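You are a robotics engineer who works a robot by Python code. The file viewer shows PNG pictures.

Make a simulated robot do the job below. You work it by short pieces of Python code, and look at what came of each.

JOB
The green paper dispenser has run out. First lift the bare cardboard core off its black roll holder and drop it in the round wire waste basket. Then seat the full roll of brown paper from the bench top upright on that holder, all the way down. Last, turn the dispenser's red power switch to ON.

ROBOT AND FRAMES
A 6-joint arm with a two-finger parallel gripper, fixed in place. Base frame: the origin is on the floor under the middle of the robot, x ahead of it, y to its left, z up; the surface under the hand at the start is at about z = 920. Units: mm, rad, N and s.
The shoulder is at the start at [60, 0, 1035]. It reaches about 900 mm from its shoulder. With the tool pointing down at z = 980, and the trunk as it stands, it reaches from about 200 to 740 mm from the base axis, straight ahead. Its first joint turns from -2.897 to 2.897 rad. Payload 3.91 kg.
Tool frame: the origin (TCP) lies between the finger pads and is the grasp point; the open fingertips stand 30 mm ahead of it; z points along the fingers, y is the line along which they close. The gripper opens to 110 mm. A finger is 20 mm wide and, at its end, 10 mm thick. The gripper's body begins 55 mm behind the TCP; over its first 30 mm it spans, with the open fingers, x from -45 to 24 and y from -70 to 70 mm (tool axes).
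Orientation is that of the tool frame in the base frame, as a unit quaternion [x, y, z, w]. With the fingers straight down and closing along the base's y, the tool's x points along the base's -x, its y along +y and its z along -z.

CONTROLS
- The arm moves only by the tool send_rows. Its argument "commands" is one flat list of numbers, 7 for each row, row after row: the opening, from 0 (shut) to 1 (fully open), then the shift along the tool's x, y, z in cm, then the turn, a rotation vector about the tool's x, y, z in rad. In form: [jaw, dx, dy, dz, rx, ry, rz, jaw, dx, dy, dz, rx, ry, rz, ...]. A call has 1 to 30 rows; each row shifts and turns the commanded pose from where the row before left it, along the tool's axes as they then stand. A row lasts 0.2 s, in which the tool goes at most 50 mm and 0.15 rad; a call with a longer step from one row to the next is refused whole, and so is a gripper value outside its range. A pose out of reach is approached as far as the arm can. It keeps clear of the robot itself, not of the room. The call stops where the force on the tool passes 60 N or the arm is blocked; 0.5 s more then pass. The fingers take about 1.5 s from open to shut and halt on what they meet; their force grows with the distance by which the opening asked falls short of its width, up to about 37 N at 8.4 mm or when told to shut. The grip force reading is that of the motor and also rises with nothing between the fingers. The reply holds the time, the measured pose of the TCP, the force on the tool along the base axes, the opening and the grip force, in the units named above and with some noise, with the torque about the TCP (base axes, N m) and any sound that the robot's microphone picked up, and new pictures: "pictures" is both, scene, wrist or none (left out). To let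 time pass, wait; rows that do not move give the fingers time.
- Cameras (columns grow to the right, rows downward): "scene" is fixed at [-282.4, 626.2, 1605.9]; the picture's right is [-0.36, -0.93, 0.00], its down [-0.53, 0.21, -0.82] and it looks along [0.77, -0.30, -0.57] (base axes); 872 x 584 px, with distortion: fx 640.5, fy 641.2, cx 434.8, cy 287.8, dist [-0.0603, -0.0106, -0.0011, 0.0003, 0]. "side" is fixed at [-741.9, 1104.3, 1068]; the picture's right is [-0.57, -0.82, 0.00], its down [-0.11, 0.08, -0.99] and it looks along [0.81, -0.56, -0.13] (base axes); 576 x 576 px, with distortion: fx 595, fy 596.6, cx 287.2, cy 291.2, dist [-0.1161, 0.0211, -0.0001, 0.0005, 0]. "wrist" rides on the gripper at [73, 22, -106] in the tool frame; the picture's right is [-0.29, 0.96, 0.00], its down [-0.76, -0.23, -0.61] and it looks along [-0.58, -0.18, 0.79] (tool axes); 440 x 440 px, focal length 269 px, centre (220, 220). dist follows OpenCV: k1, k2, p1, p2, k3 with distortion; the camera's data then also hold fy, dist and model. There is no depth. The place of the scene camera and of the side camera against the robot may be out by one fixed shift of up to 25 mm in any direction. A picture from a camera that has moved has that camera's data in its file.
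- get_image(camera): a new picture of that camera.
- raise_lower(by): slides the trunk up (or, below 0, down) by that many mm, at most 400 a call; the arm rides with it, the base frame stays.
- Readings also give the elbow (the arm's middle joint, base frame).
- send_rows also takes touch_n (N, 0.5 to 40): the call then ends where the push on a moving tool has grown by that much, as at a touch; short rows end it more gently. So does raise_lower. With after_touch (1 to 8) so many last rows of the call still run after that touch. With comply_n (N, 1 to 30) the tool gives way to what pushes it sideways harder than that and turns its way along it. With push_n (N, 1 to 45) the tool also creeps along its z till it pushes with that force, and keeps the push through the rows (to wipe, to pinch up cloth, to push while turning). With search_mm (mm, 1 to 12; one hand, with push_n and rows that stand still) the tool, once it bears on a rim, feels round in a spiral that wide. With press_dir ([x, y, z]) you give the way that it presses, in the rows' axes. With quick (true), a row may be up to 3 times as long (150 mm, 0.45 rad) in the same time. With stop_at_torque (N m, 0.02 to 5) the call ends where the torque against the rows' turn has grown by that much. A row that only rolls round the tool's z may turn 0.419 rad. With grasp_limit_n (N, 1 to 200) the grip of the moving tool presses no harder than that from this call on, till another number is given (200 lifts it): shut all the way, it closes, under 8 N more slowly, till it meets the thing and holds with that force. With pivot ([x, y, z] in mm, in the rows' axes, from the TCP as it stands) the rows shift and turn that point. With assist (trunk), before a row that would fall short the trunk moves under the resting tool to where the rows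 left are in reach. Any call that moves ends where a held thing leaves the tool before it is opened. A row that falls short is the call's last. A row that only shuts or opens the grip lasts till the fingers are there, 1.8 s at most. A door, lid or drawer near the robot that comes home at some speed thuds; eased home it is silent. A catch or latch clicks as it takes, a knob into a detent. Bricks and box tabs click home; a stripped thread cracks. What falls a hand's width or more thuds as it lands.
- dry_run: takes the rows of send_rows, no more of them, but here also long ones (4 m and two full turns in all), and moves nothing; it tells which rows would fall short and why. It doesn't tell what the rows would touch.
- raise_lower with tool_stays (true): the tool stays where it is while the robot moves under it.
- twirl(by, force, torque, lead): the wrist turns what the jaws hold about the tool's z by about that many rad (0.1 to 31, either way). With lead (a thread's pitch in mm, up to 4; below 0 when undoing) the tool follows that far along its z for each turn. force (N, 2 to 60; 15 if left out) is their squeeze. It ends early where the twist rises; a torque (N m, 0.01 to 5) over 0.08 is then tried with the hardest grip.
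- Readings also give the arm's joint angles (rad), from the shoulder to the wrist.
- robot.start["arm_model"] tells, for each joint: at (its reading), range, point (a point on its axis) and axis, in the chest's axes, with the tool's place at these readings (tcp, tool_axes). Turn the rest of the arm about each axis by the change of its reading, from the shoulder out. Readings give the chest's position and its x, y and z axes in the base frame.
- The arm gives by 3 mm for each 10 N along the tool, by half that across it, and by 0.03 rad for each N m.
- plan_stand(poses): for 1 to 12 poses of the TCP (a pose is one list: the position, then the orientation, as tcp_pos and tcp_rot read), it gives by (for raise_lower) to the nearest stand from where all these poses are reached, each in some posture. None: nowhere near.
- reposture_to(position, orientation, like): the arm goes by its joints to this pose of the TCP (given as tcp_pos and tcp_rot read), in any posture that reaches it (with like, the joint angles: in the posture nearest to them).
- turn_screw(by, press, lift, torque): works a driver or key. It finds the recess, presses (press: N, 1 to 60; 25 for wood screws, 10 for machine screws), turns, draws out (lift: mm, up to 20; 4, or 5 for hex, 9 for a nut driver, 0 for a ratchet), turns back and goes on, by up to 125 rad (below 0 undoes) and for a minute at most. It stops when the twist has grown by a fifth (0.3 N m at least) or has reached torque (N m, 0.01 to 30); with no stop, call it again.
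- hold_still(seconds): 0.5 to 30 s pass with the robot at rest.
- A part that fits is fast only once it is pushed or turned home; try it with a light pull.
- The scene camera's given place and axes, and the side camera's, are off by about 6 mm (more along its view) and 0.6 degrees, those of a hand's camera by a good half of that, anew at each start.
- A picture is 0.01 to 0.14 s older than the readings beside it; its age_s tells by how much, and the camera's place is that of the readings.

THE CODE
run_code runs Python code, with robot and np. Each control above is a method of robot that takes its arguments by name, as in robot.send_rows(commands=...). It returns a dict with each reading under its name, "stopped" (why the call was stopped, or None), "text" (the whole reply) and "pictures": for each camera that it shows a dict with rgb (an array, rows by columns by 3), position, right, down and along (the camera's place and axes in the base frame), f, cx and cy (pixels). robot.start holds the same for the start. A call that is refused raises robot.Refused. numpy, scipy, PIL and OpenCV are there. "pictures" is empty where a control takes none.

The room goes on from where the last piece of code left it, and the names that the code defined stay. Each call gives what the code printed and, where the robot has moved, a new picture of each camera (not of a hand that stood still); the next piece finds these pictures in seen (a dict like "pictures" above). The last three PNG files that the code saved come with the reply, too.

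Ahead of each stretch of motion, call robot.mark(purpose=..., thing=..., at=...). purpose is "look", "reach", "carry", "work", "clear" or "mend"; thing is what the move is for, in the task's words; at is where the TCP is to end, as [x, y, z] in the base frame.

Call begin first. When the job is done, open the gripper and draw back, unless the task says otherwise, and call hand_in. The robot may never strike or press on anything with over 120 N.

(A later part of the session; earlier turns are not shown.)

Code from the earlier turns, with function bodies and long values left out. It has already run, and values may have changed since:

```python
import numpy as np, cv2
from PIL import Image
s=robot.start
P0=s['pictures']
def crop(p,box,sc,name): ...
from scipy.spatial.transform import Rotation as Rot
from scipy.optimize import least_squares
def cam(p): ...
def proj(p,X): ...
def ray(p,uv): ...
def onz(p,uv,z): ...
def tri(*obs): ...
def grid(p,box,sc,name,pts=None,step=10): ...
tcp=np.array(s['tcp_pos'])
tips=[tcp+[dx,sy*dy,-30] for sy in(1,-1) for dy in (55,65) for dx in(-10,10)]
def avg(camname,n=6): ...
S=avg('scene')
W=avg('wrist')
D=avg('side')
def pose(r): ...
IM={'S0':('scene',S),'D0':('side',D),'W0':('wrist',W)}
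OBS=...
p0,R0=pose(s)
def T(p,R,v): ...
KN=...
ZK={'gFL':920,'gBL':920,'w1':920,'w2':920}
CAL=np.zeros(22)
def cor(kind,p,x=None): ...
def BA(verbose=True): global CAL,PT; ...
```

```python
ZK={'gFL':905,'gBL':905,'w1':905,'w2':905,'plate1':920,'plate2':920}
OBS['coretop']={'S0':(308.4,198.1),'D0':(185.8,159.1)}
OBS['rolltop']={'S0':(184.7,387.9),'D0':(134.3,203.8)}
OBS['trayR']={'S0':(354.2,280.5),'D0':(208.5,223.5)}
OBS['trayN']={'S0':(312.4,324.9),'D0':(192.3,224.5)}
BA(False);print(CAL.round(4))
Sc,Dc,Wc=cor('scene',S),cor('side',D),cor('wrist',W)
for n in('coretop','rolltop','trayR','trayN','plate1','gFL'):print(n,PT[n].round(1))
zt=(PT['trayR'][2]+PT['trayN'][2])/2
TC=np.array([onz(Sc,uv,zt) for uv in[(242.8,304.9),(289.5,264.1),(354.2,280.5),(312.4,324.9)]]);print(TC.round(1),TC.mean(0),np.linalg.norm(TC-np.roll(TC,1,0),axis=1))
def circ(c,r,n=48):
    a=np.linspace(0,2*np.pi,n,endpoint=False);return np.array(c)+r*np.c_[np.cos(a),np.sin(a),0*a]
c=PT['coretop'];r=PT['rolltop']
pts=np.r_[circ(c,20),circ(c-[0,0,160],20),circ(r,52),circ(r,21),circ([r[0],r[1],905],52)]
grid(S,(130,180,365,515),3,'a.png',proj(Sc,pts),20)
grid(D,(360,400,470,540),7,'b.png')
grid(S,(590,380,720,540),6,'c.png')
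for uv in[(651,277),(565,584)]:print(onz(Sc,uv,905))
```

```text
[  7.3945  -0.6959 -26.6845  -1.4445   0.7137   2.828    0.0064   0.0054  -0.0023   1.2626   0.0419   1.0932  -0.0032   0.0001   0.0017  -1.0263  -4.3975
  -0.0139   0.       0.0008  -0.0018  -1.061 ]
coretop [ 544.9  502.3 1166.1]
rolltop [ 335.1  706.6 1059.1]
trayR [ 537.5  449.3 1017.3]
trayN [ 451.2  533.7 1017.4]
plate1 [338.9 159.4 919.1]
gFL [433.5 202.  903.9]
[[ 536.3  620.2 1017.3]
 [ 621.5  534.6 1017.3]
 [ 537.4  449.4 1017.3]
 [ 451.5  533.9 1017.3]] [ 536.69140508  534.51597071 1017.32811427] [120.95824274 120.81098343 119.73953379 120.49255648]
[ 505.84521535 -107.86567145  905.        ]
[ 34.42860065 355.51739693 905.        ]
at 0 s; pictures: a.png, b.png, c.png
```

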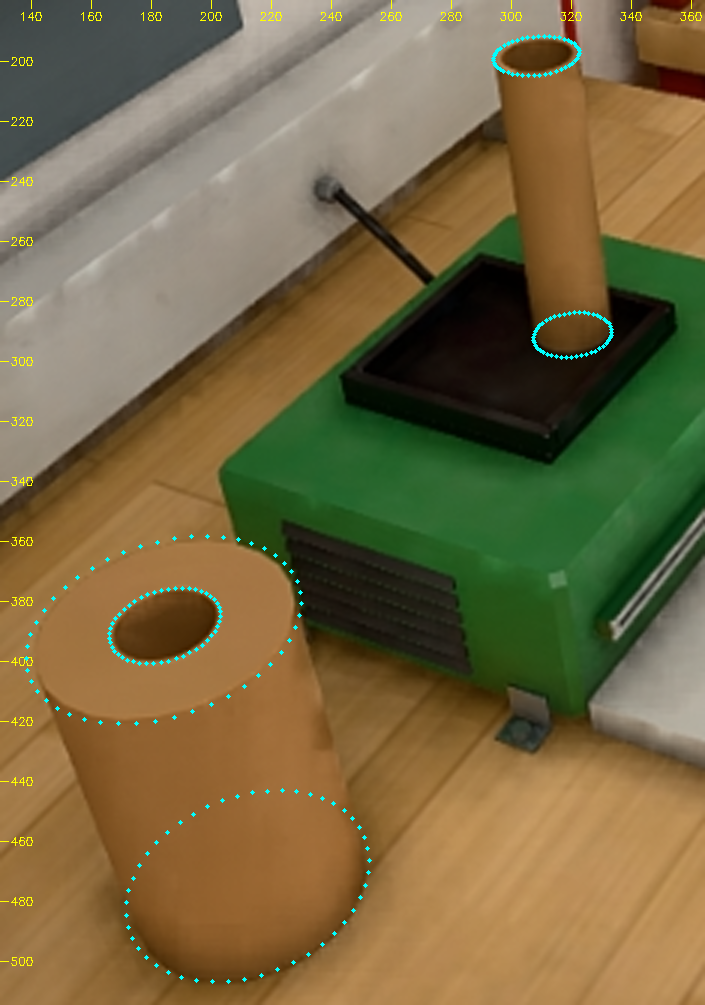

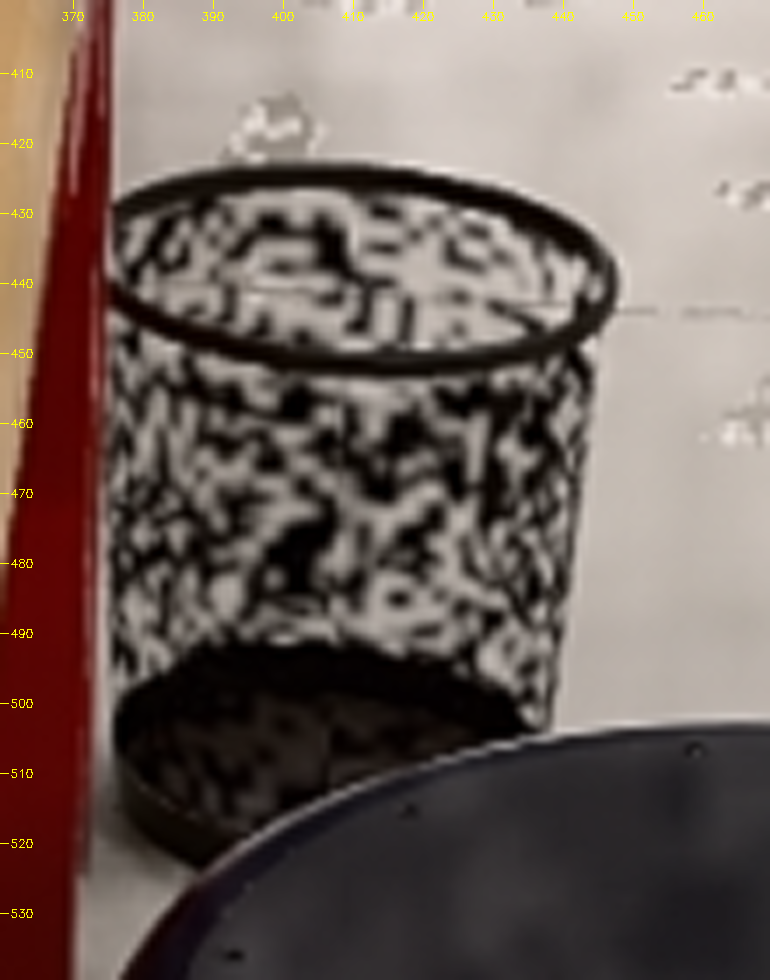

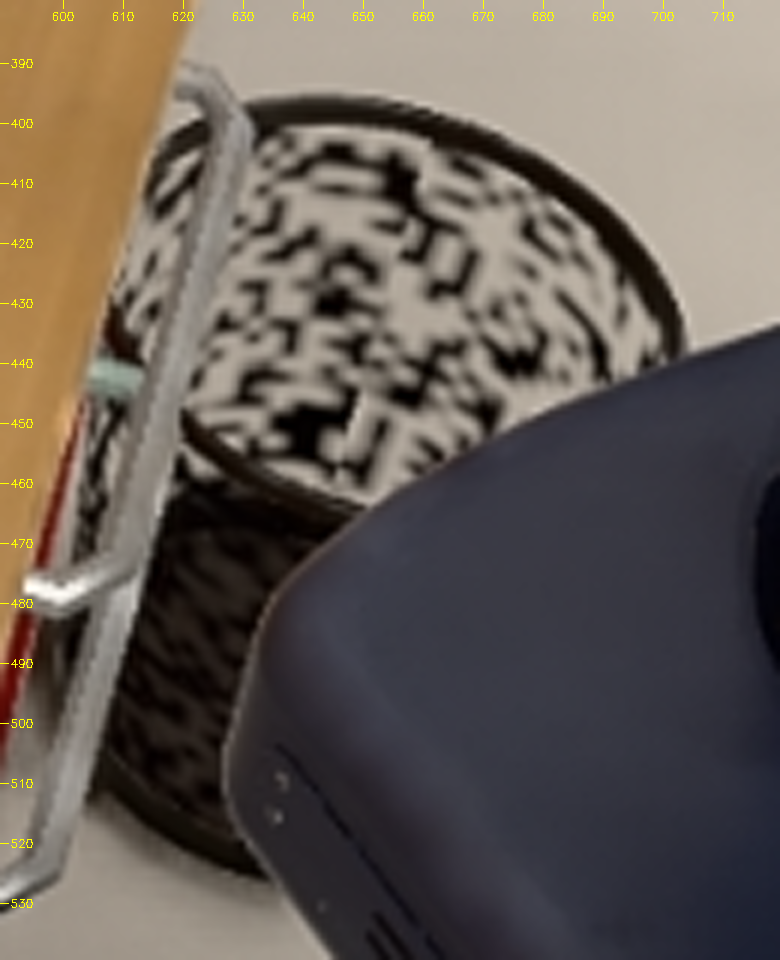

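```python
def z2o(box,sc,pts): return np.array([(box[0]+x/sc-.5,box[1]+y/sc-.5) for x,y in pts])
def fitcirc(obs,x0,fixz=None):
    def f(x):
        z=x[2] if fixz is None else fixz
        return np.concatenate([[ (np.linalg.norm(onz(p,uv,z)[:2]-x[:2])-x[3])*abs(ray(p,uv)[1][2]) for uv in pts] for p,pts in obs]+[[1e-3*(x[2]-x0[2])]])
    o=least_squares(f,x0);return o.x.round(1),o.fun.round(1)
bS=z2o((590,380),6,[(150,185),(190,137),(270,112),(340,108),(420,122),(520,163),(600,220),(655,280),(678,335),(340,510),(270,480),(200,430),(120,340)])
bD=z2o((360,400),7,[(120,212),(200,186),(330,174),(450,186),(550,220),(608,285),(560,336),(480,358),(380,363),(250,348),(150,315)])
print('basket',fitcirc([(Sc,bS),(Dc,bD)],[500,-200,300,130]))
rS=z2o((130,350),7,[(79,320),(100,262),(200,163),(330,96),(460,73),(560,85),(650,128),(688,210),(660,295),(560,395),(430,463),(290,489),(180,470),(105,415)])
print('roll',fitcirc([(Sc,rS)],[335,706,1059,50],fixz=1059))
hS=z2o((130,350),7,[(264,292),(300,232),(360,197),(425,186),(485,203),(508,243),(480,300),(420,338),(350,351),(290,335)])
print('hole',fitcirc([(Sc,hS)],[335,706,1059,20],fixz=1059))
rb=z2o((130,350),7,[(345,1020),(400,1075),(470,1100),(550,1102),(640,1078),(740,1022),(820,935),(850,860)])
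print('rollbot',fitcirc([(Sc,rb)],[335,706,904,50],fixz=904))
cS=z2o((235,180),7,[(421,140),(450,103),(520,86),(590,92),(614,118),(590,160),(510,181),(440,170)])
print('core',fitcirc([(Sc,cS)],[545,502,1166,20],fixz=1166))
cb=z2o((235,180),7,[(514,785),(540,812),(590,825),(650,812),(688,780)])
for z in(1003,1006,1009,1012):print('corebot',z,fitcirc([(Sc,cb)],[545,502,z,20],fixz=z)[0])
ti=z2o((235,180),7,[(108,866),(392,612),(797,715),(530,990)])
TI=np.array([onz(Sc,uv,zt) for uv in ti]);print(TI.round(1),TI.mean(0),np.linalg.norm(TI-np.roll(TI,1,0),axis=1))
def UV(X): X=np.array(X,float); return np.array([(X[0]+X[1])/2**.5,(X[0]-X[1])/2**.5,X[2]]).round(0)
grid(D,(60,0,340,260),4,'a.png',step=20)
grid(S,(220,0,400,220),4,'b.png',step=20)
grid(S,(160,500,400,584),4,'c.png',step=20)
```

```text
basket (array([ 604.5, -335.5,  291.7,  123.9]), array([-3.6,  0.9,  0.7,  0.9, -0.1, -1.1, -1. ,  1. ,  1.2,  0.2, -0.1, -1.2,  1.6,  1.2, -0.3,  0.3,  0.8, -0.5, -1.4, -0.9, -0.1,  0.1,  0.8,  1.4, -0. ]))
roll (array([ 335.2,  706.8, 1059. ,   49.1]), array([ 0.1,  0.1, -0.7, -0.1,  0.1, -0.1,  0.5,  0.5, -0.3, -0.9, -0.1,  0.5,  0.3, -0. ,  0. ]))
hole (array([ 335.5,  706.3, 1059. ,   19.7]), array([ 0.1, -0.1,  0. ,  0. , -0. ,  0. , -0. ,  0. , -0. , -0.1,  0. ]))
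rollbot (array([331.7, 706. , 904. ,  48.4]), array([-0.4,  0.1,  0.4,  0.3, -0.2, -0.4, -0.2,  0.4,  0. ]))
core (array([ 544.1,  502.1, 1166. ,   20.4]), array([-0.5,  0.1,  0.1,  0.3, -0.5, -0. ,  0.3,  0.1,  0. ]))
corebot 1003 [ 552.4  500.4 1003.    19.6]
corebot 1006 [ 548.   501.1 1006.    19.5]
corebot 1009 [ 543.7  501.8 1009.    19.4]
corebot 1012 [ 539.4  502.4 1012.    19.3]
[[ 536.7  609.7 1017.3]
 [ 612.6  534.6 1017.3]
 [ 537.7  458.6 1017.3]
 [ 461.7  534.9 1017.3]] [ 537.15803904  534.45147019 1017.32811427] [105.93028528 106.72530605 106.6848804  107.65019546]
at 0 s; pictures: a.png, b.png, c.png
```

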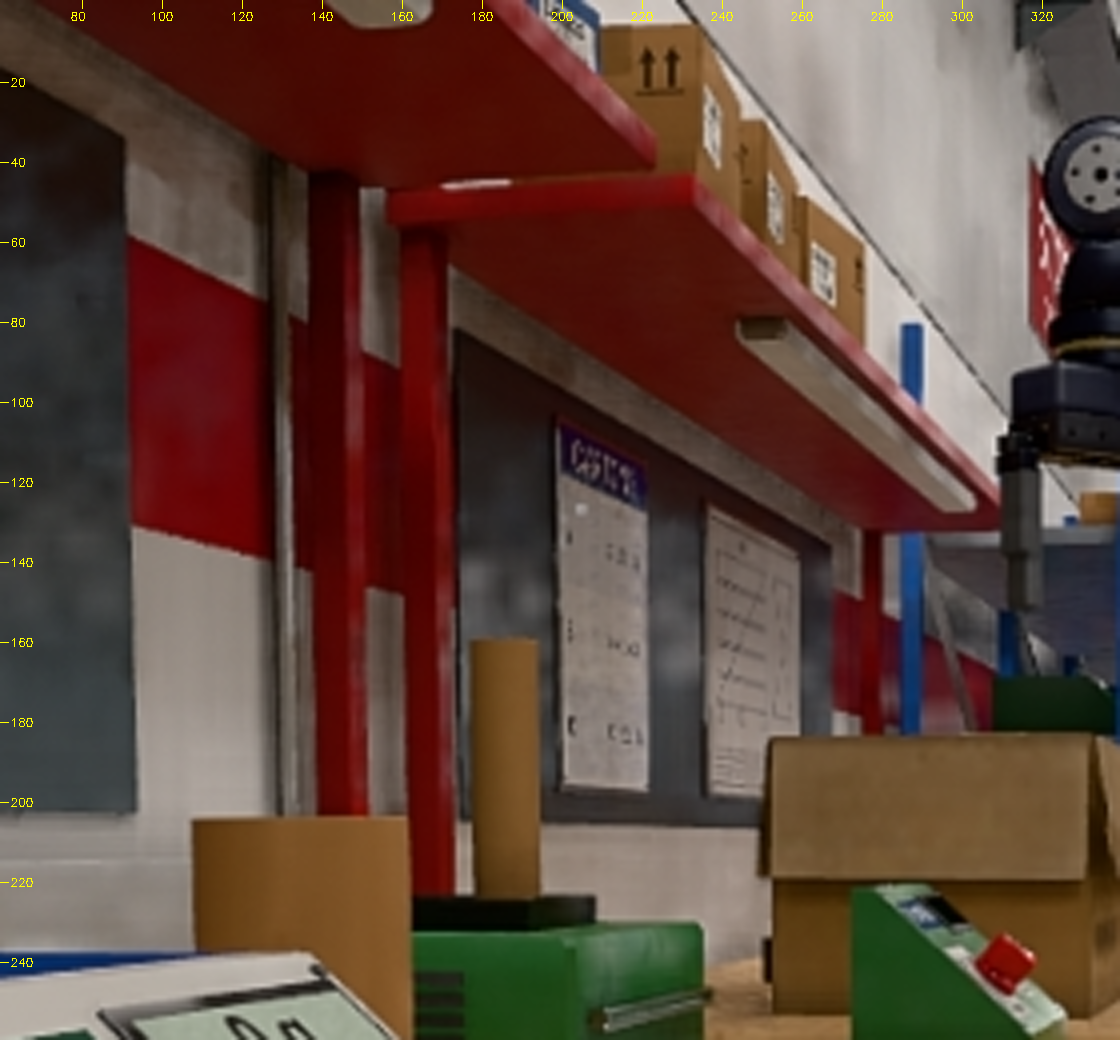

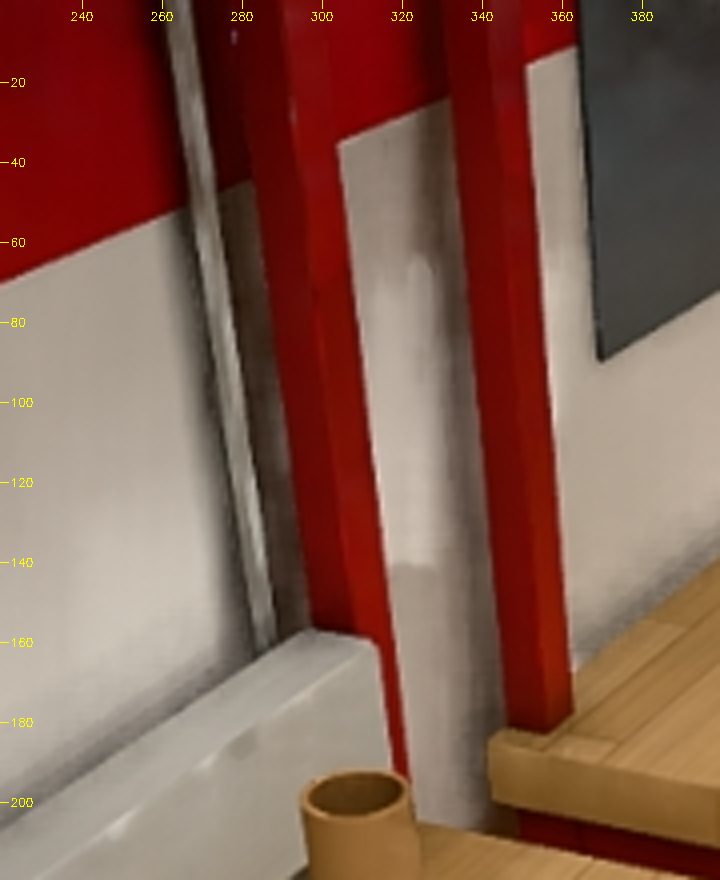

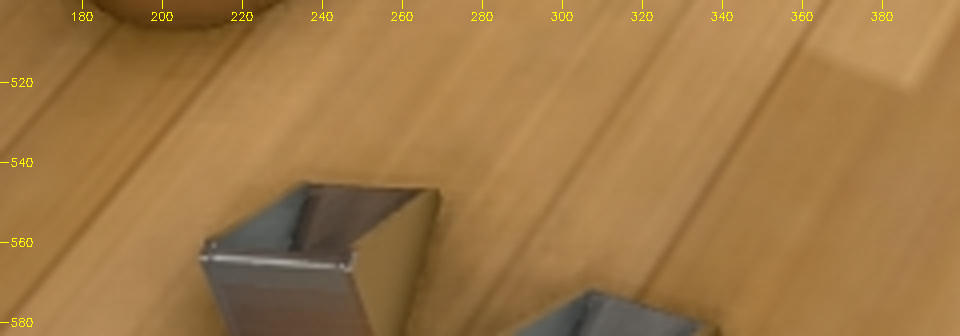

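```python
grid(D,(345,215,425,420),5,'a.png')
grid(S,(590,90,720,310),5,'b.png')
AM=s['arm_model']
ax=np.array(AM['axis']);pt=np.array(AM['point']);at=np.array(AM['at']);rng=np.array(AM['range'])
Rt0=np.array(AM['tool_axes']).T
def FK(q,cz=1034.3):
    R=np.eye(3);t=np.zeros(3);J=[]
    for i in range(7):
        J.append(R@pt[i]+t+[0,0,cz])
        if i==2: continue
        Ri=Rot.from_rotvec(ax[i]/np.linalg.norm(ax[i])*(q[i]-at[i])).as_matrix()
        t=t+R@(pt[i]-Ri@pt[i]);R=R@Ri
    return R@np.array(AM['tcp'])+t+[0,0,cz],Rot.from_matrix(R@Rt0),np.array(J)
def IK(p,R,q0,cz=1034.3):
    idx=[0,1,3,4,5,6]
    def f(x):
        q=np.zeros(7);q[idx]=x;a,b,_=FK(q,cz)
        return np.r_[a-p,300*(b.inv()*R).as_rotvec(),.05*(x-np.array(q0)[idx])]
    o=least_squares(f,np.clip(np.array(q0)[idx],rng[idx,0]+1e-4,rng[idx,1]-1e-4),bounds=(rng[idx,0],rng[idx,1]))
    q=np.zeros(7);q[idx]=o.x;return q,np.linalg.norm(o.fun[:6])
def ori(az,tilt,roll=0):
    # az: heading (deg), tilt from straight down toward the heading, roll about tool z
    return Rot.from_euler('z',az,degrees=True)*Rot.from_euler('y',180-tilt,degrees=True)*Rot.from_euler('z',roll,degrees=True)
print(ori(0,0).as_quat(),ori(45,30).as_matrix().round(2))
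def XY(u,v,z): return np.array([(u+v)/2**.5,(u-v)/2**.5,z])
from scipy.interpolate import CubicSpline,PchipInterpolator
from scipy.spatial.transform import RotationSpline,Slerp
def path(wps,step=40,rstep=.12,ease=True,nmin=2):
    # wps: (p,R,jaw); smooth curve through them, eased at both ends
    P=np.array([w[0] for w in wps],float);Rs=Rot.concatenate([w[1] for w in wps]);Jw=np.array([w[2] for w in wps],float)
    d=[max(np.linalg.norm(P[i+1]-P[i])/step,(Rs[i].inv()*Rs[i+1]).magnitude()/rstep,1e-3) for i in range(len(P)-1)]
    t=np.r_[0,np.cumsum(d)]
    fp=PchipInterpolator(t,P);fj=PchipInterpolator(t,Jw)
    Rm=Rs[len(P)//2];fr=PchipInterpolator(t,(Rm.inv()*Rs).as_rotvec())
    tt=np.linspace(0,t[-1],600);pp=fp(tt);rr=Rm*Rot.from_rotvec(fr(tt))
    dl=np.maximum(np.linalg.norm(np.diff(pp,axis=0),axis=1)/step,(rr[:-1].inv()*rr[1:]).magnitude()/rstep)+1e-9
    L=np.r_[0,np.cumsum(dl)]
    n=nmin
    while True:
        w=np.minimum(1,np.minimum(np.arange(n)+.8,np.arange(n)[::-1]+.6)/2.4) if ease else np.ones(n)
        if w.sum()>=L[-1]:break
        n+=1
    ts=np.interp(np.cumsum(w)/w.sum()*L[-1],L,tt)
    return [(fp(x),Rm*Rot.from_rotvec(fr(x)),float(np.clip(fj(x),0,1))) for x in ts]
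def rows(p,R,pl):
    out=[]
    for q,Q,j in pl:
        out+= [j,*(R.inv().apply(q-p)/10),*((R.inv()*Q).as_rotvec())];p,R=q,Q
    return [float(x) for x in out]
def check(pl,q,cz=1034.3):
    for p,R,j in pl:
        q,e=IK(p,R,q,cz);J=FK(q,cz)[2]
        print(p.round(0),'uv',UV(p),'q',q[[0,1,3,4,5,6]].round(2),'err',round(e,1),'wrist',UV(J[5]),'j',round(j,2))
    return q
ST={'r':s,'p':p0.copy(),'R':R0}
def go(pl,**kw):
    r=robot.send_rows(commands=rows(ST['p'],ST['R'],pl),**kw);ST['r']=r
    if r['stopped'] is None: ST['p'],ST['R']=np.array(pl[-1][0]),pl[-1][1]
    else: ST['p'],ST['R']=pose(r)
    p,R=pose(r);print(r['text']);print('dev',(p-pl[-1][0]).round(1),(R*pl[-1][1].inv()).as_rotvec().round(3));return r
Rc=ori(46,30);gc=np.array([544.3,502.2,1138.]);pre=gc-75*Rc.apply([0,0,1])
pl=path([(p0,R0,1),(pre,Rc,.75)])
q=check(pl,s['joint angles']);check([(gc,Rc,0),(gc+[0,0,35],Rc,0)],q)
print(robot.dry_run(commands=rows(p0,R0,pl+[(gc,Rc,.75),(gc+[0,0,35],Rc,.75)]))['text'])
```

```text
[0. 1. 0. 0.] [[-0.61 -0.71  0.35]
 [-0.61  0.71  0.35]
 [-0.5   0.   -0.87]]
[ 330.  246. 1206.] uv [ 407.   59. 1206.] q [-0.74  0.15  1.29 -0.01  1.68  0.71] err 0.0 wrist [ 403.   58. 1411.] j 0.99
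[ 348.  268. 1206.] uv [ 436.   57. 1206.] q [-0.76  0.2   1.24 -0.02  1.63  0.65] err 0.0 wrist [ 422.   52. 1410.] j 0.97
[ 373.  298. 1206.] uv [ 475.   53. 1206.] q [-0.78  0.27  1.16 -0.04  1.57  0.57] err 0.0 wrist [ 448.   45. 1409.] j 0.93
[ 398.  328. 1205.] uv [ 513.   49. 1205.] q [-0.79  0.34  1.08 -0.05  1.51  0.49] err 0.0 wrist [ 473.   39. 1406.] j 0.9
[ 422.  358. 1205.] uv [ 552.   45. 1205.] q [-0.8   0.42  1.   -0.05  1.46  0.4 ] err 0.0 wrist [ 498.   35. 1402.] j 0.87
[ 447.  388. 1204.] uv [ 590.   41. 1204.] q [-0.81  0.49  0.91 -0.05  1.41  0.3 ] err 0.0 wrist [ 523.   32. 1398.] j 0.84
[ 471.  418. 1204.] uv [ 629.   38. 1204.] q [-0.81  0.57  0.8  -0.04  1.37  0.2 ] err 0.0 wrist [ 549.   31. 1392.] j 0.81
[ 496.  448. 1203.] uv [ 667.   34. 1203.] q [-0.81  0.66  0.69 -0.02  1.33  0.1 ] err 0.0 wrist [ 575.   31. 1386.] j 0.78
[ 512.  468. 1203.] uv [ 693.   31. 1203.] q [-0.81  0.73  0.59 -0.01  1.32  0.03] err 0.0 wrist [ 593.   32. 1382.] j 0.76
[ 518.  475. 1203.] uv [ 702.   30. 1203.] q [-0.8   0.75  0.55 -0.    1.31  0.  ] err 0.0 wrist [ 600.   32. 1380.] j 0.75
[ 544.  502. 1138.] uv [ 740.   30. 1138.] q [-0.8   0.87  0.54 -0.    1.21  0.  ] err 0.0 wrist [ 637.   31. 1316.] j 0
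[ 544.  502. 1173.] uv [ 740.   30. 1173.] q [-0.8   0.89  0.4  -0.    1.33  0.  ] err 0.0 wrist [ 637.   31. 1351.] j 0
every row is in reach
at 0 s; pictures: scene, wrist, side, a.png, b.png
```

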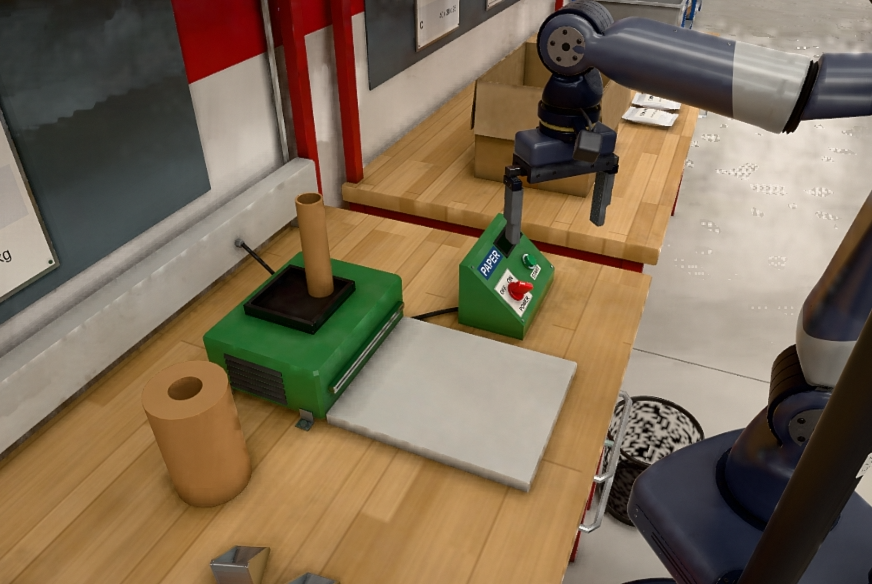

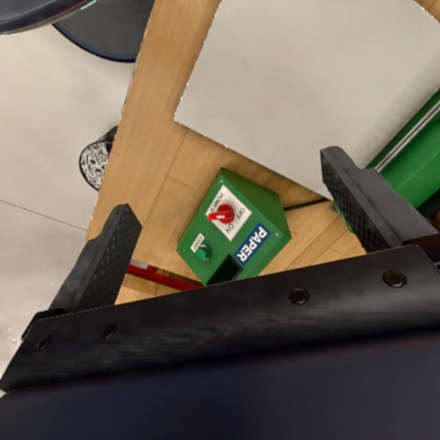

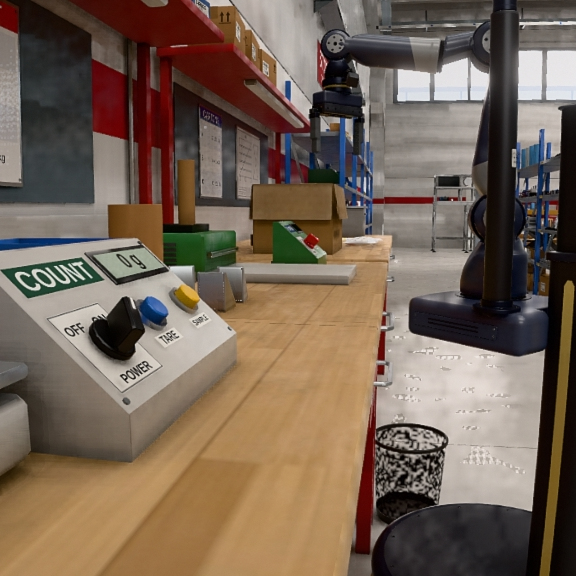

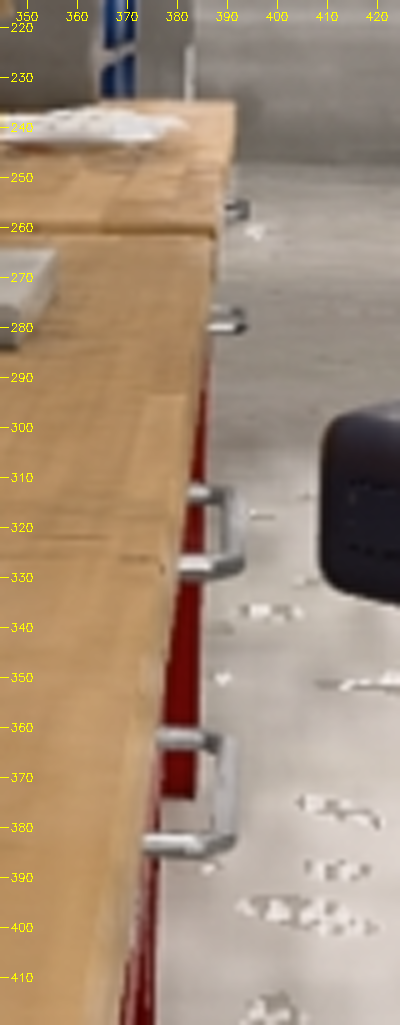

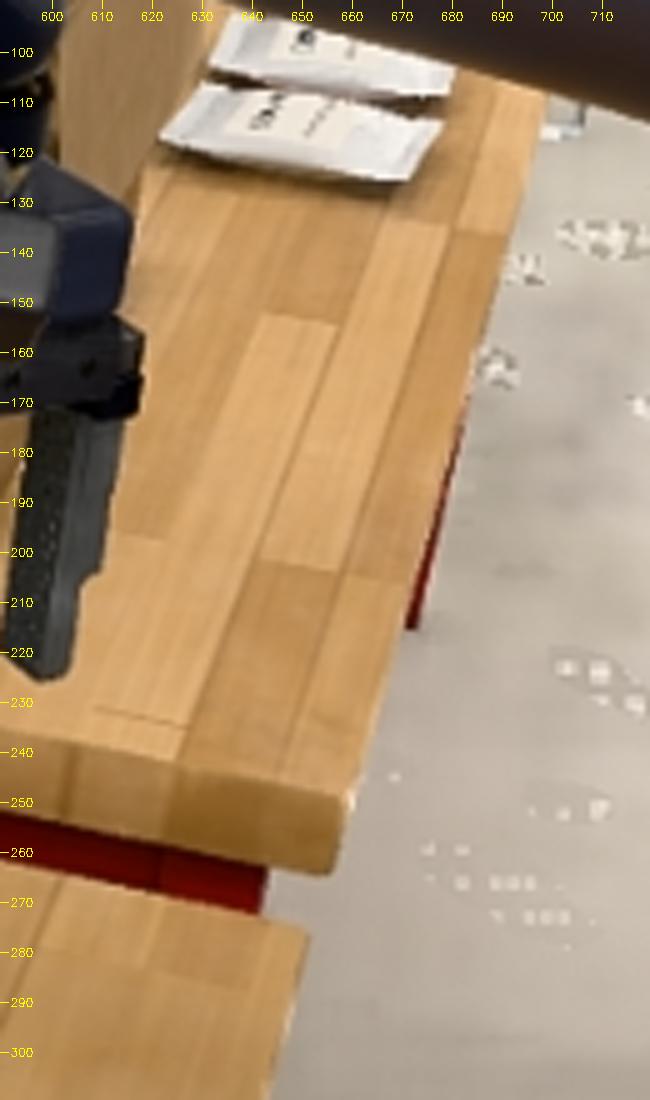

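```python
robot.mark(purpose="reach",thing="bare cardboard core",at=gc.tolist())
r=go(pl,pictures='none')
S1=avg('scene',4);W1=avg('wrist',4);D1=avg('side',4);r1=r
p1,R1=pose(r)
S1c,W1c,D1c=cor('scene',S1),cor('wrist',W1),cor('side',D1)
hw=r['width']/2
tp=[T(p1,R1,[a,sg*b,30]) for sg in(1,-1) for b in(hw,hw+10) for a in(10,-10)]
pts=np.r_[circ([544.3,502.2,1166],20,24),circ([544.3,502.2,1009],20,24),TC,tp]
grid(W1,(0,0,440,440),2.5,'a.png',proj(W1c,pts),20)
grid(S1,(260,90,400,230),7,'b.png',proj(S1c,pts))
grid(D1,(160,90,250,180),10,'c.png',proj(D1c,pts))
```

```text
t: 3.1
tcp_pos: [517.9, 474.8, 1205.5]
tcp_rot: [-0.375, 0.89, 0.1, 0.238]
wrist_force: [0.8, 0.6, -0.2]
torque: [-0.01, -0.01, -0.02]
width: 82.7
grip_force: 0.1
joint angles: [-0.803, 0.738, 0.0, 0.567, -0.002, 1.312, 0.003]
elbow: [216.5, 161.4, 1324.0]
joints allow a turn about the tool's z of: [2.967, -2.967]
trunk travel left (down, up): [-475.0, 115.0]
chest position: [0.4, 0.6, 1034.3]
chest axes: [[1.0, 0.0, -0.0006], [0.0, 1.0, -0.0014], [0.0006, 0.0014, 1.0]]
dev [-0.4 -0.4  2.5] [-0.001  0.    -0.005]
at 3 s; pictures: scene, wrist, side, a.png, b.png, c.png
```

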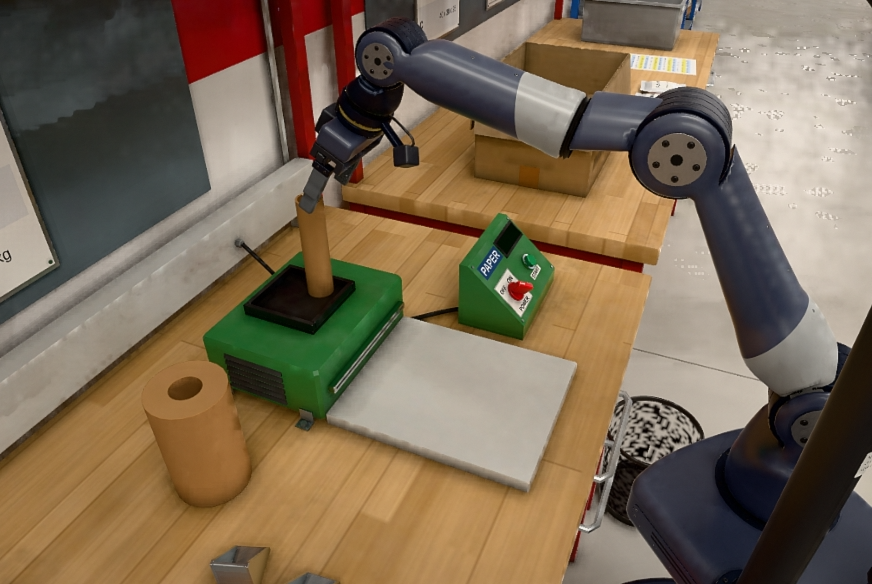

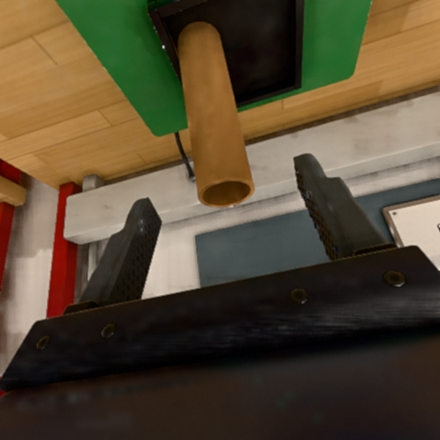

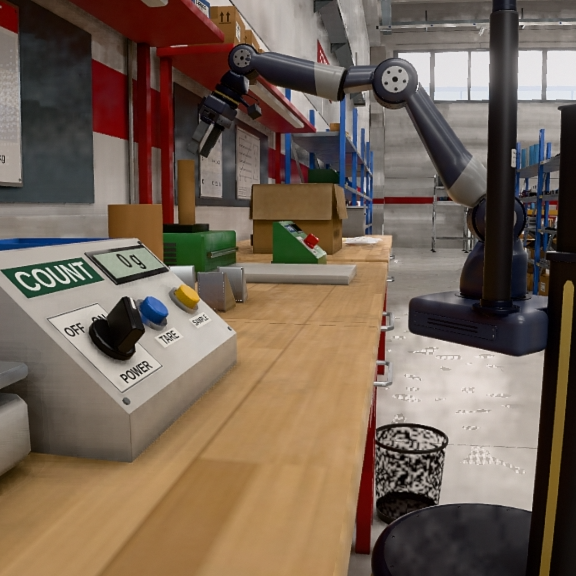

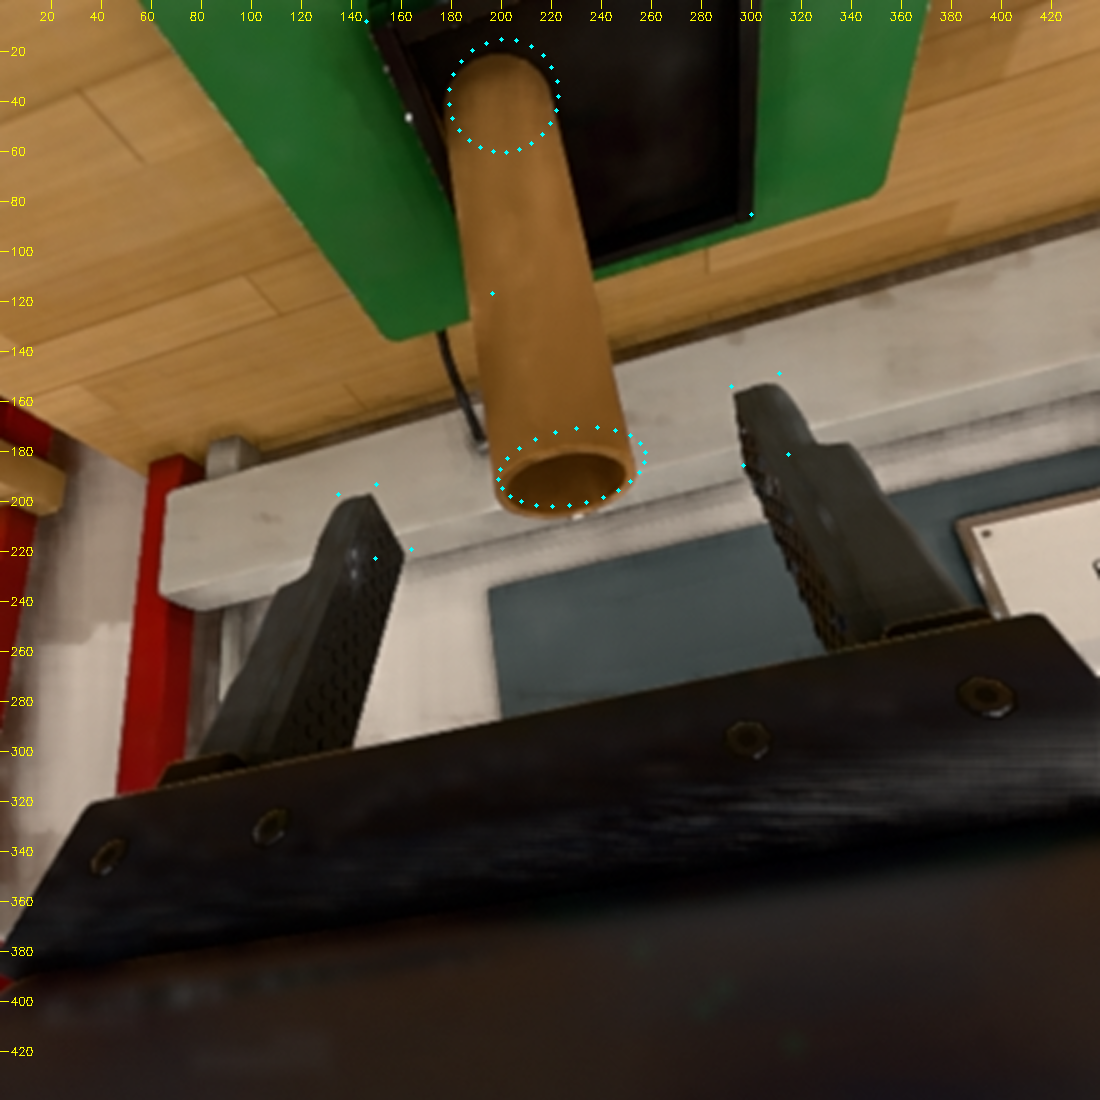

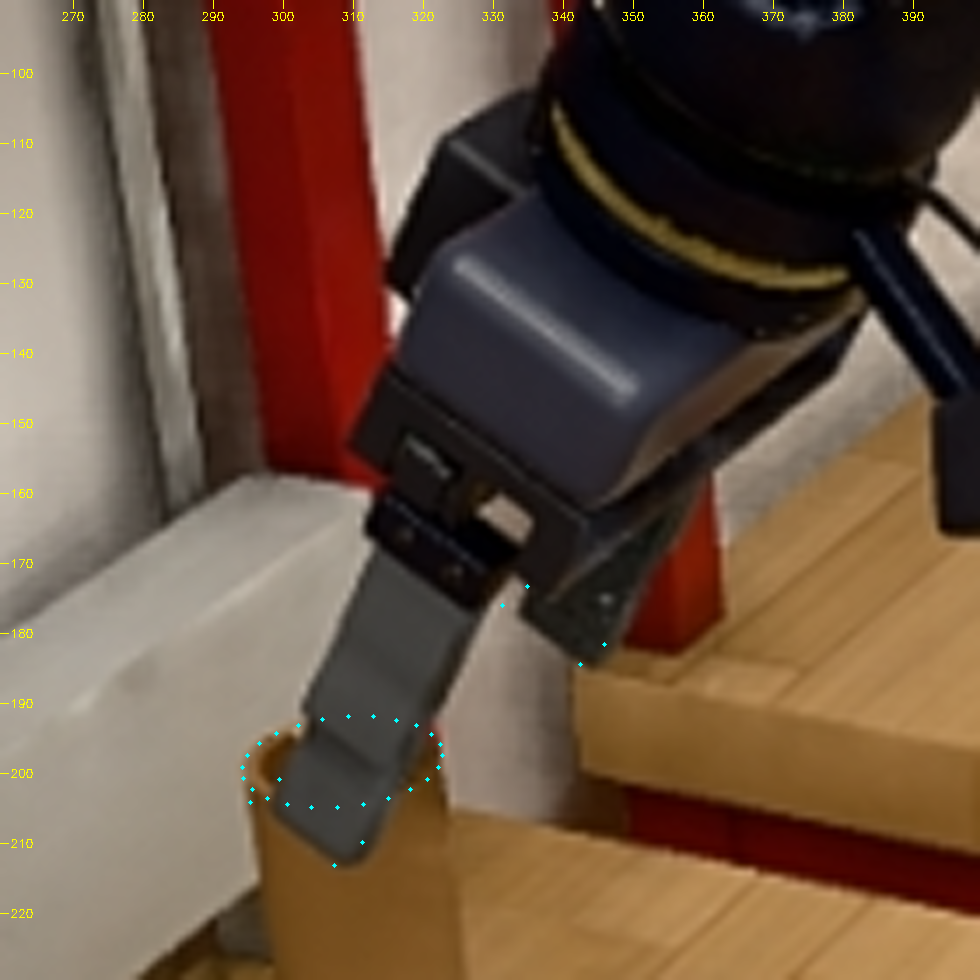

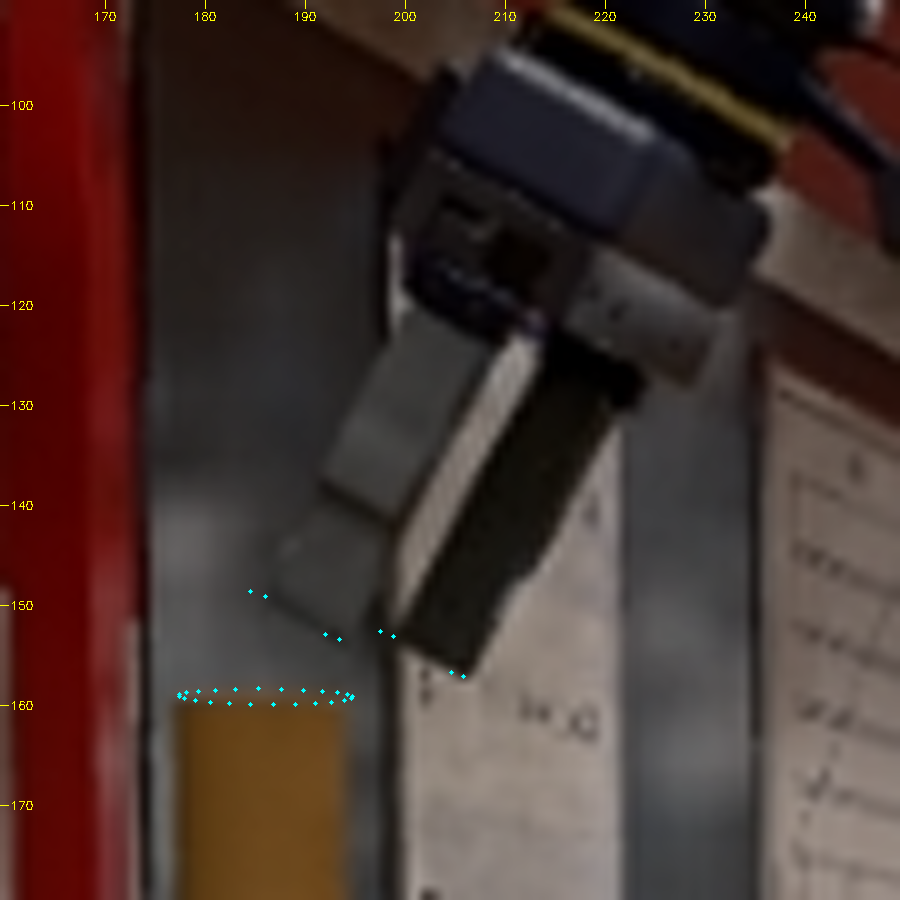

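```python
def gam(p,g=.55):
    q=dict(p);q['rgb']=(255*(p['rgb']/255.)**g).astype(np.uint8);return q
def tiles(items,name,half=14,sc=10):
    ims=[]
    for p,(u,v) in items:
        rgb=np.pad(p['rgb'],((half,half),(half,half),(0,0)))
        im=cv2.resize(np.ascontiguousarray(rgb[v:v+2*half+1,u:u+2*half+1]),None,fx=sc,fy=sc,interpolation=cv2.INTER_CUBIC)
        c=int((half+.5)*sc)
        for k in range(-half//5*5,half+1,5):
            for l in range(-half//5*5,half+1,5): cv2.circle(im,(c+k*sc,c+l*sc),1,(0,255,255),-1)
        cv2.circle(im,(c,c),3,(255,0,255),1);cv2.putText(im,f'{u},{v}',(3,14),0,.5,(255,255,0),1);ims.append(np.pad(im,((2,2),(2,2),(0,0))))
    while len(ims)%4: ims.append(ims[0]*0)
    Image.fromarray(np.vstack([np.hstack(ims[i:i+4]) for i in range(0,len(ims),4)])).save(name)
tiles([(S1,(211,190)),(W1,(196,235)),(D1,(92,202)),(gam(W1),(301,87)),(S1,(51,262)),(W1,(394,213)),(D1,(17,181)),(gam(W1),(148,8)),(S1,(239,243)),(W1,(192,178)),(S1,(313,160)),(W1,(66,197))],'a.png')
grid(gam(W1),(135,0,315,215),5,'b.png')
```

```text
at 3 s; pictures: a.png, b.png
```

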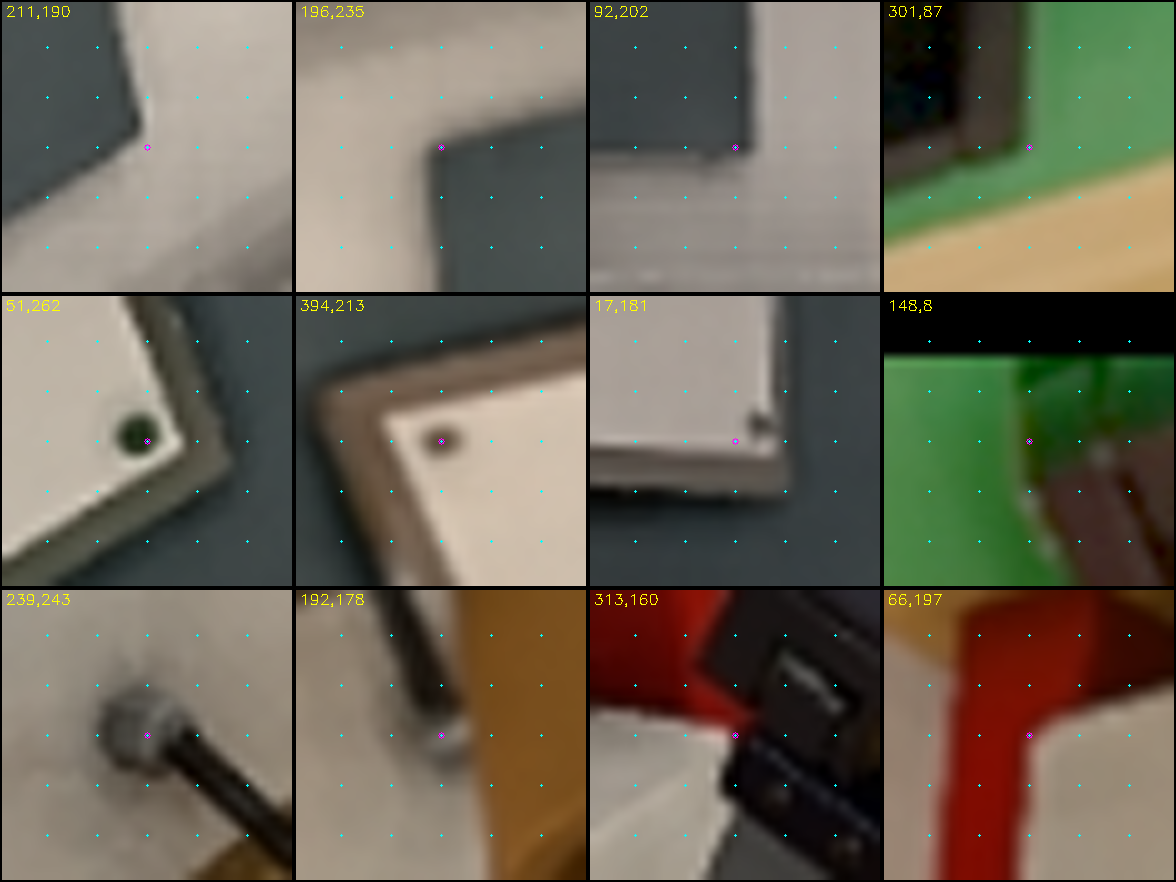

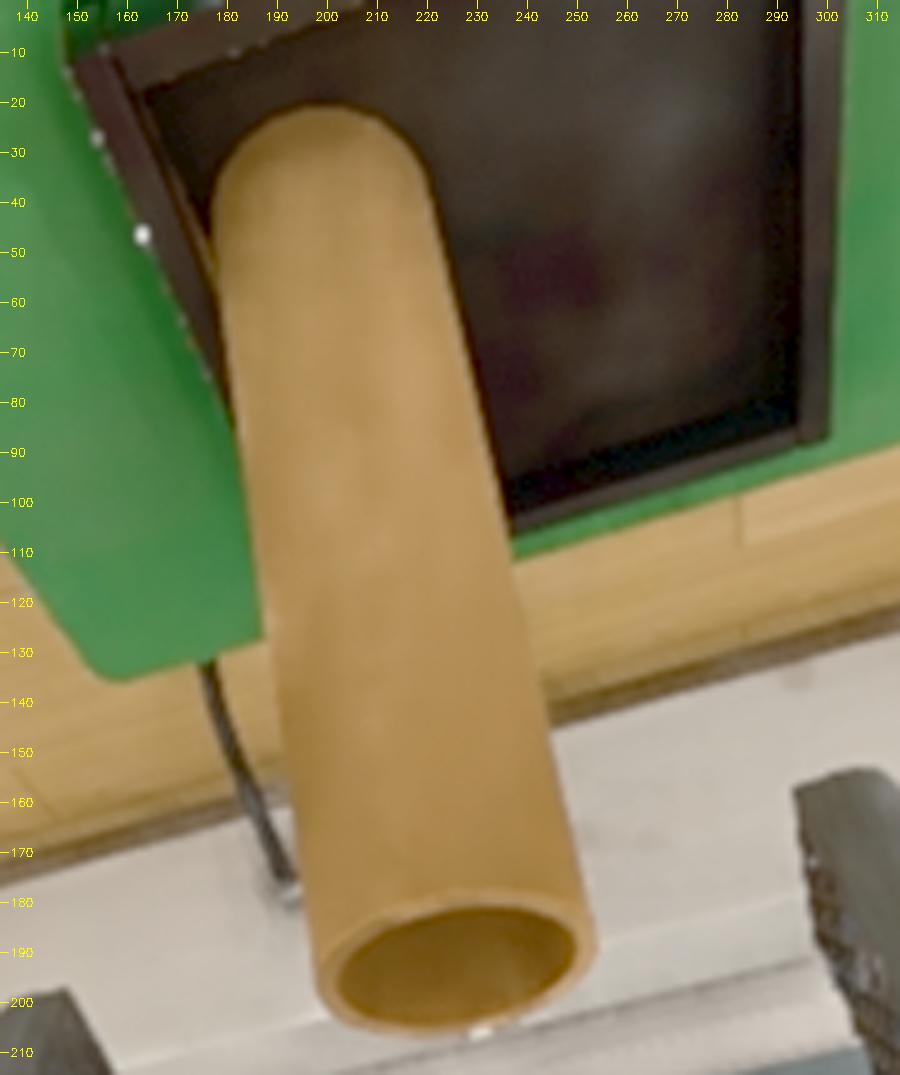

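```python
IM.update({'W1':('wrist',W1)})
OBS['board']={'S0':(210.4,188.6),'W1':(194.5,235.5),'D0':(93.7,202.6)}
OBS['pscrew']={'S0':(49.9,261.4),'W1':(394,212.9),'D0':(19.4,179.4)}
OBS['pcorner']={'S0':(54.7,262.3),'W1':(388.2,210.5),'D0':(21,182.4)}
OBS['trayL']={'S0':(242.8,304.9),'W1':(300.4,87.3)}
OBS['trayR']['W1']=(147.2,11.8)
OBS['trayLi']={'S0':(249.9,303.2),'W1':(293.6,84.8)}
OBS['trayRi']={'S0':(348.4,281.6),'W1':(160.5,18)}
OBS['coretop']['W1']=(225.7,191.9)
hw=r1['width']/2
KN+=[('S0',T(p1,R1,[0,hw+10,30]),(304.3,209.3),1.2),('S0',T(p1,R1,[0,-hw,30]),(339,181),1.2),
('D0',T(p1,R1,[0,hw+10,30]),(189.6,150.8),.8),('D0',T(p1,R1,[0,-hw,30]),(202.6,155.2),.8)]
BA()
Sc,Dc,W1c=cor('scene',S),cor('side',D),cor('wrist',W1)
zc=PT['coretop'][2]
cW=z2o((135,0),5,[(315,990),(350,930),(420,897),(490,888),(560,900),(597,940),(560,997),(490,1030),(420,1039),(350,1026)])
print(fitcirc([(Sc,cS),(W1c,cW)],[545,502,1166,20]))
cbW=z2o((135,0),5,[(212,215),(225,160),(270,115),(325,101),(385,120),(425,170)])
print(fitcirc([(Sc,cb),(W1c,cbW)],[545,502,1009,20]))
```

```text
cost 14.725461870254627 n 196
[ -0.5282   2.624  -25.0325  -0.3016   0.3473   1.787    0.0034   0.0082  -0.0031   0.2465   0.5814  -0.782   -0.0016   0.0018   0.0001  -0.5345  -4.3746
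  -0.7702   0.0013   0.0008  -0.0029  -3.0789]
S0 [ 0.9 -0.3]; S0 [-0.7 -0.3]; D0 [-0.1 -0.7]; D0 [-0.5  0.1]; W0 [-3.6 -1.3]; W0 [-3.  -0.8]; W0 [ 0.7 -2.6]; W0 [ 1.4 -1. ]; S0 [-0.5 -0.2]; S0 [-0.   0.1]; D0 [-0.1  0.3]; D0 [-0.4 -0.3]; 
lTL [483.2 236.  982.9] [('S0', 0.0), ('W0', 0.0)]
lTR [531.  188.1 982.2] [('S0', 0.2), ('W0', 0.2)]
lBR [493.7 155.1 939.9] [('S0', 0.3), ('W0', 0.3)]
lBL [448.6 201.2 938.8] [('S0', 0.1), ('W0', 0.1)]
sTL [ 508.2  263.6 1015.6] [('S0', 0.4), ('W0', 0.4)]
sBL [444.  199.7 936. ] [('S0', 0.2), ('W0', 0.2)]
sBR [564.   78.6 939.4] [('S0', 0.1), ('W0', 0.1)]
bTL [ 517.1  283.3 1019.3] [('S0', 0.2), ('W0', 0.2), ('D0', 0.1)]
fTL [ 506.7  272.9 1020.2] [('S0', 0.3), ('W0', 0.1), ('D0', 0.2)]
fBL [436.5 201.4 929.1] [('S0', 0.5), ('W0', 0.3), ('D0', 0.3)]
fBR [568.9  68.3 929.9] [('S0', 0.6), ('W0', 0.5), ('D0', 0.3)]
gFL [435.1 202.1 901.9] [('S0', 0.4), ('W0', 0.3)]
gBL [516.5 283.4 901.9] [('S0', 0.2), ('W0', 0.2)]
pTL [ 508.3  256.  1010. ] [('S0', 0.1), ('W0', 0.1)]
pBL [495.  243.  993.5] [('S0', 0.0), ('W0', 0.0)]
dBL [547.9 180.9 990.2] [('S0', 0.1), ('W0', 0.1)]
dTL [ 566.5  199.8 1014.2] [('S0', 0.2), ('W0', 0.2)]
plate1 [339.5 159.2 917. ] [('S0', 0.5), ('W0', 0.4), ('D0', 0.5)]
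plate2 [155.7 338.  917. ] [('S0', 0.3), ('D0', 0.6)]
w1 [425.3 107.5 901.9] [('S0', 0.3), ('W0', 0.2)]
w2 [453.2 134.9 901.9] [('S0', 0.1), ('W0', 0.1)]
coretop [ 549.9  504.2 1165.8] [('S0', 0.5), ('D0', 0.6), ('W1', 0.1)]
rolltop [ 333.2  711.3 1059.4] [('S0', 0.1), ('D0', 0.1)]
trayR [ 539.7  451.5 1016.3] [('S0', 0.3), ('D0', 0.1), ('W1', 0.1)]
trayN [ 451.6  537.1 1016.9] [('S0', 0.3), ('D0', 0.4)]
board [ 846.7  635.7 1071.1] [('S0', 0.3), ('W1', 0.3), ('D0', 0.2)]
pscrew [ 598.4  868.2 1115.9] [('S0', 0.1), ('W1', 0.1), ('D0', 0.2)]
pcorner [ 603.5  864.2 1110. ] [('S0', 0.3), ('W1', 0.2), ('D0', 0.2)]
trayL [ 538.5  624.6 1016.4] [('S0', 0.1), ('W1', 0.1)]
trayLi [ 539.1  614.2 1016.7] [('S0', 0.2), ('W1', 0.1)]
trayRi [ 538.6  461.8 1017.7] [('S0', 0.2), ('W1', 0.1)]
(array([ 551.6,  505.7, 1165.2,   20.7]), array([-1. , -0.9, -0.6,  0.2,  0.1,  1.2,  1.3,  0.4, -0. , -0.5, -0.5, -0.6, -0.7, -0.4,  0.2,  0.9,  0.8,  0.4, -0. ]))
(array([ 549.6,  503.8, 1006.3,   20.6]), array([-0. , -0.2,  0.3, -0.1, -0.6,  0. ,  0.2,  0.1,  0.1, -0. ,  0. , -0. ]))
at 3 s; pictures: none, as the robot has not moved
```

```python
gc=np.array([550.2,504.6,1131.])
robot.mark(purpose="reach",thing="bare cardboard core",at=gc.tolist())
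pl=path([(ST['p'],Rc,.75),(gc,Rc,.62)],step=30)
pl+=[(gc,Rc,0)]
r=go(pl,grasp_limit_n=15,pictures='none')
```

```text
t: 6.9
tcp_pos: [548.0, 504.2, 1131.7]
tcp_rot: [-0.377, 0.89, 0.099, 0.238]
wrist_force: [0.6, 0.3, -0.6]
torque: [0.04, 0.0, 0.01]
width: 39.1
grip_force: 13.3
joint angles: [-0.801, 0.876, 0.0, 0.546, -0.003, 1.194, 0.002]
elbow: [238.3, 186.8, 1290.3]
joints allow a turn about the tool's z of: [2.967, -2.967]
trunk travel left (down, up): [-475.0, 115.0]
chest position: [-0.1, 0.2, 1034.8]
chest axes: [[1.0, 0.0, -0.0007], [0.0, 1.0, -0.0015], [0.0007, 0.0015, 1.0]]
dev [-2.2 -0.4  0.7] [-0.004 -0.001 -0.002]
at 7 s; pictures: scene, wrist, side
```

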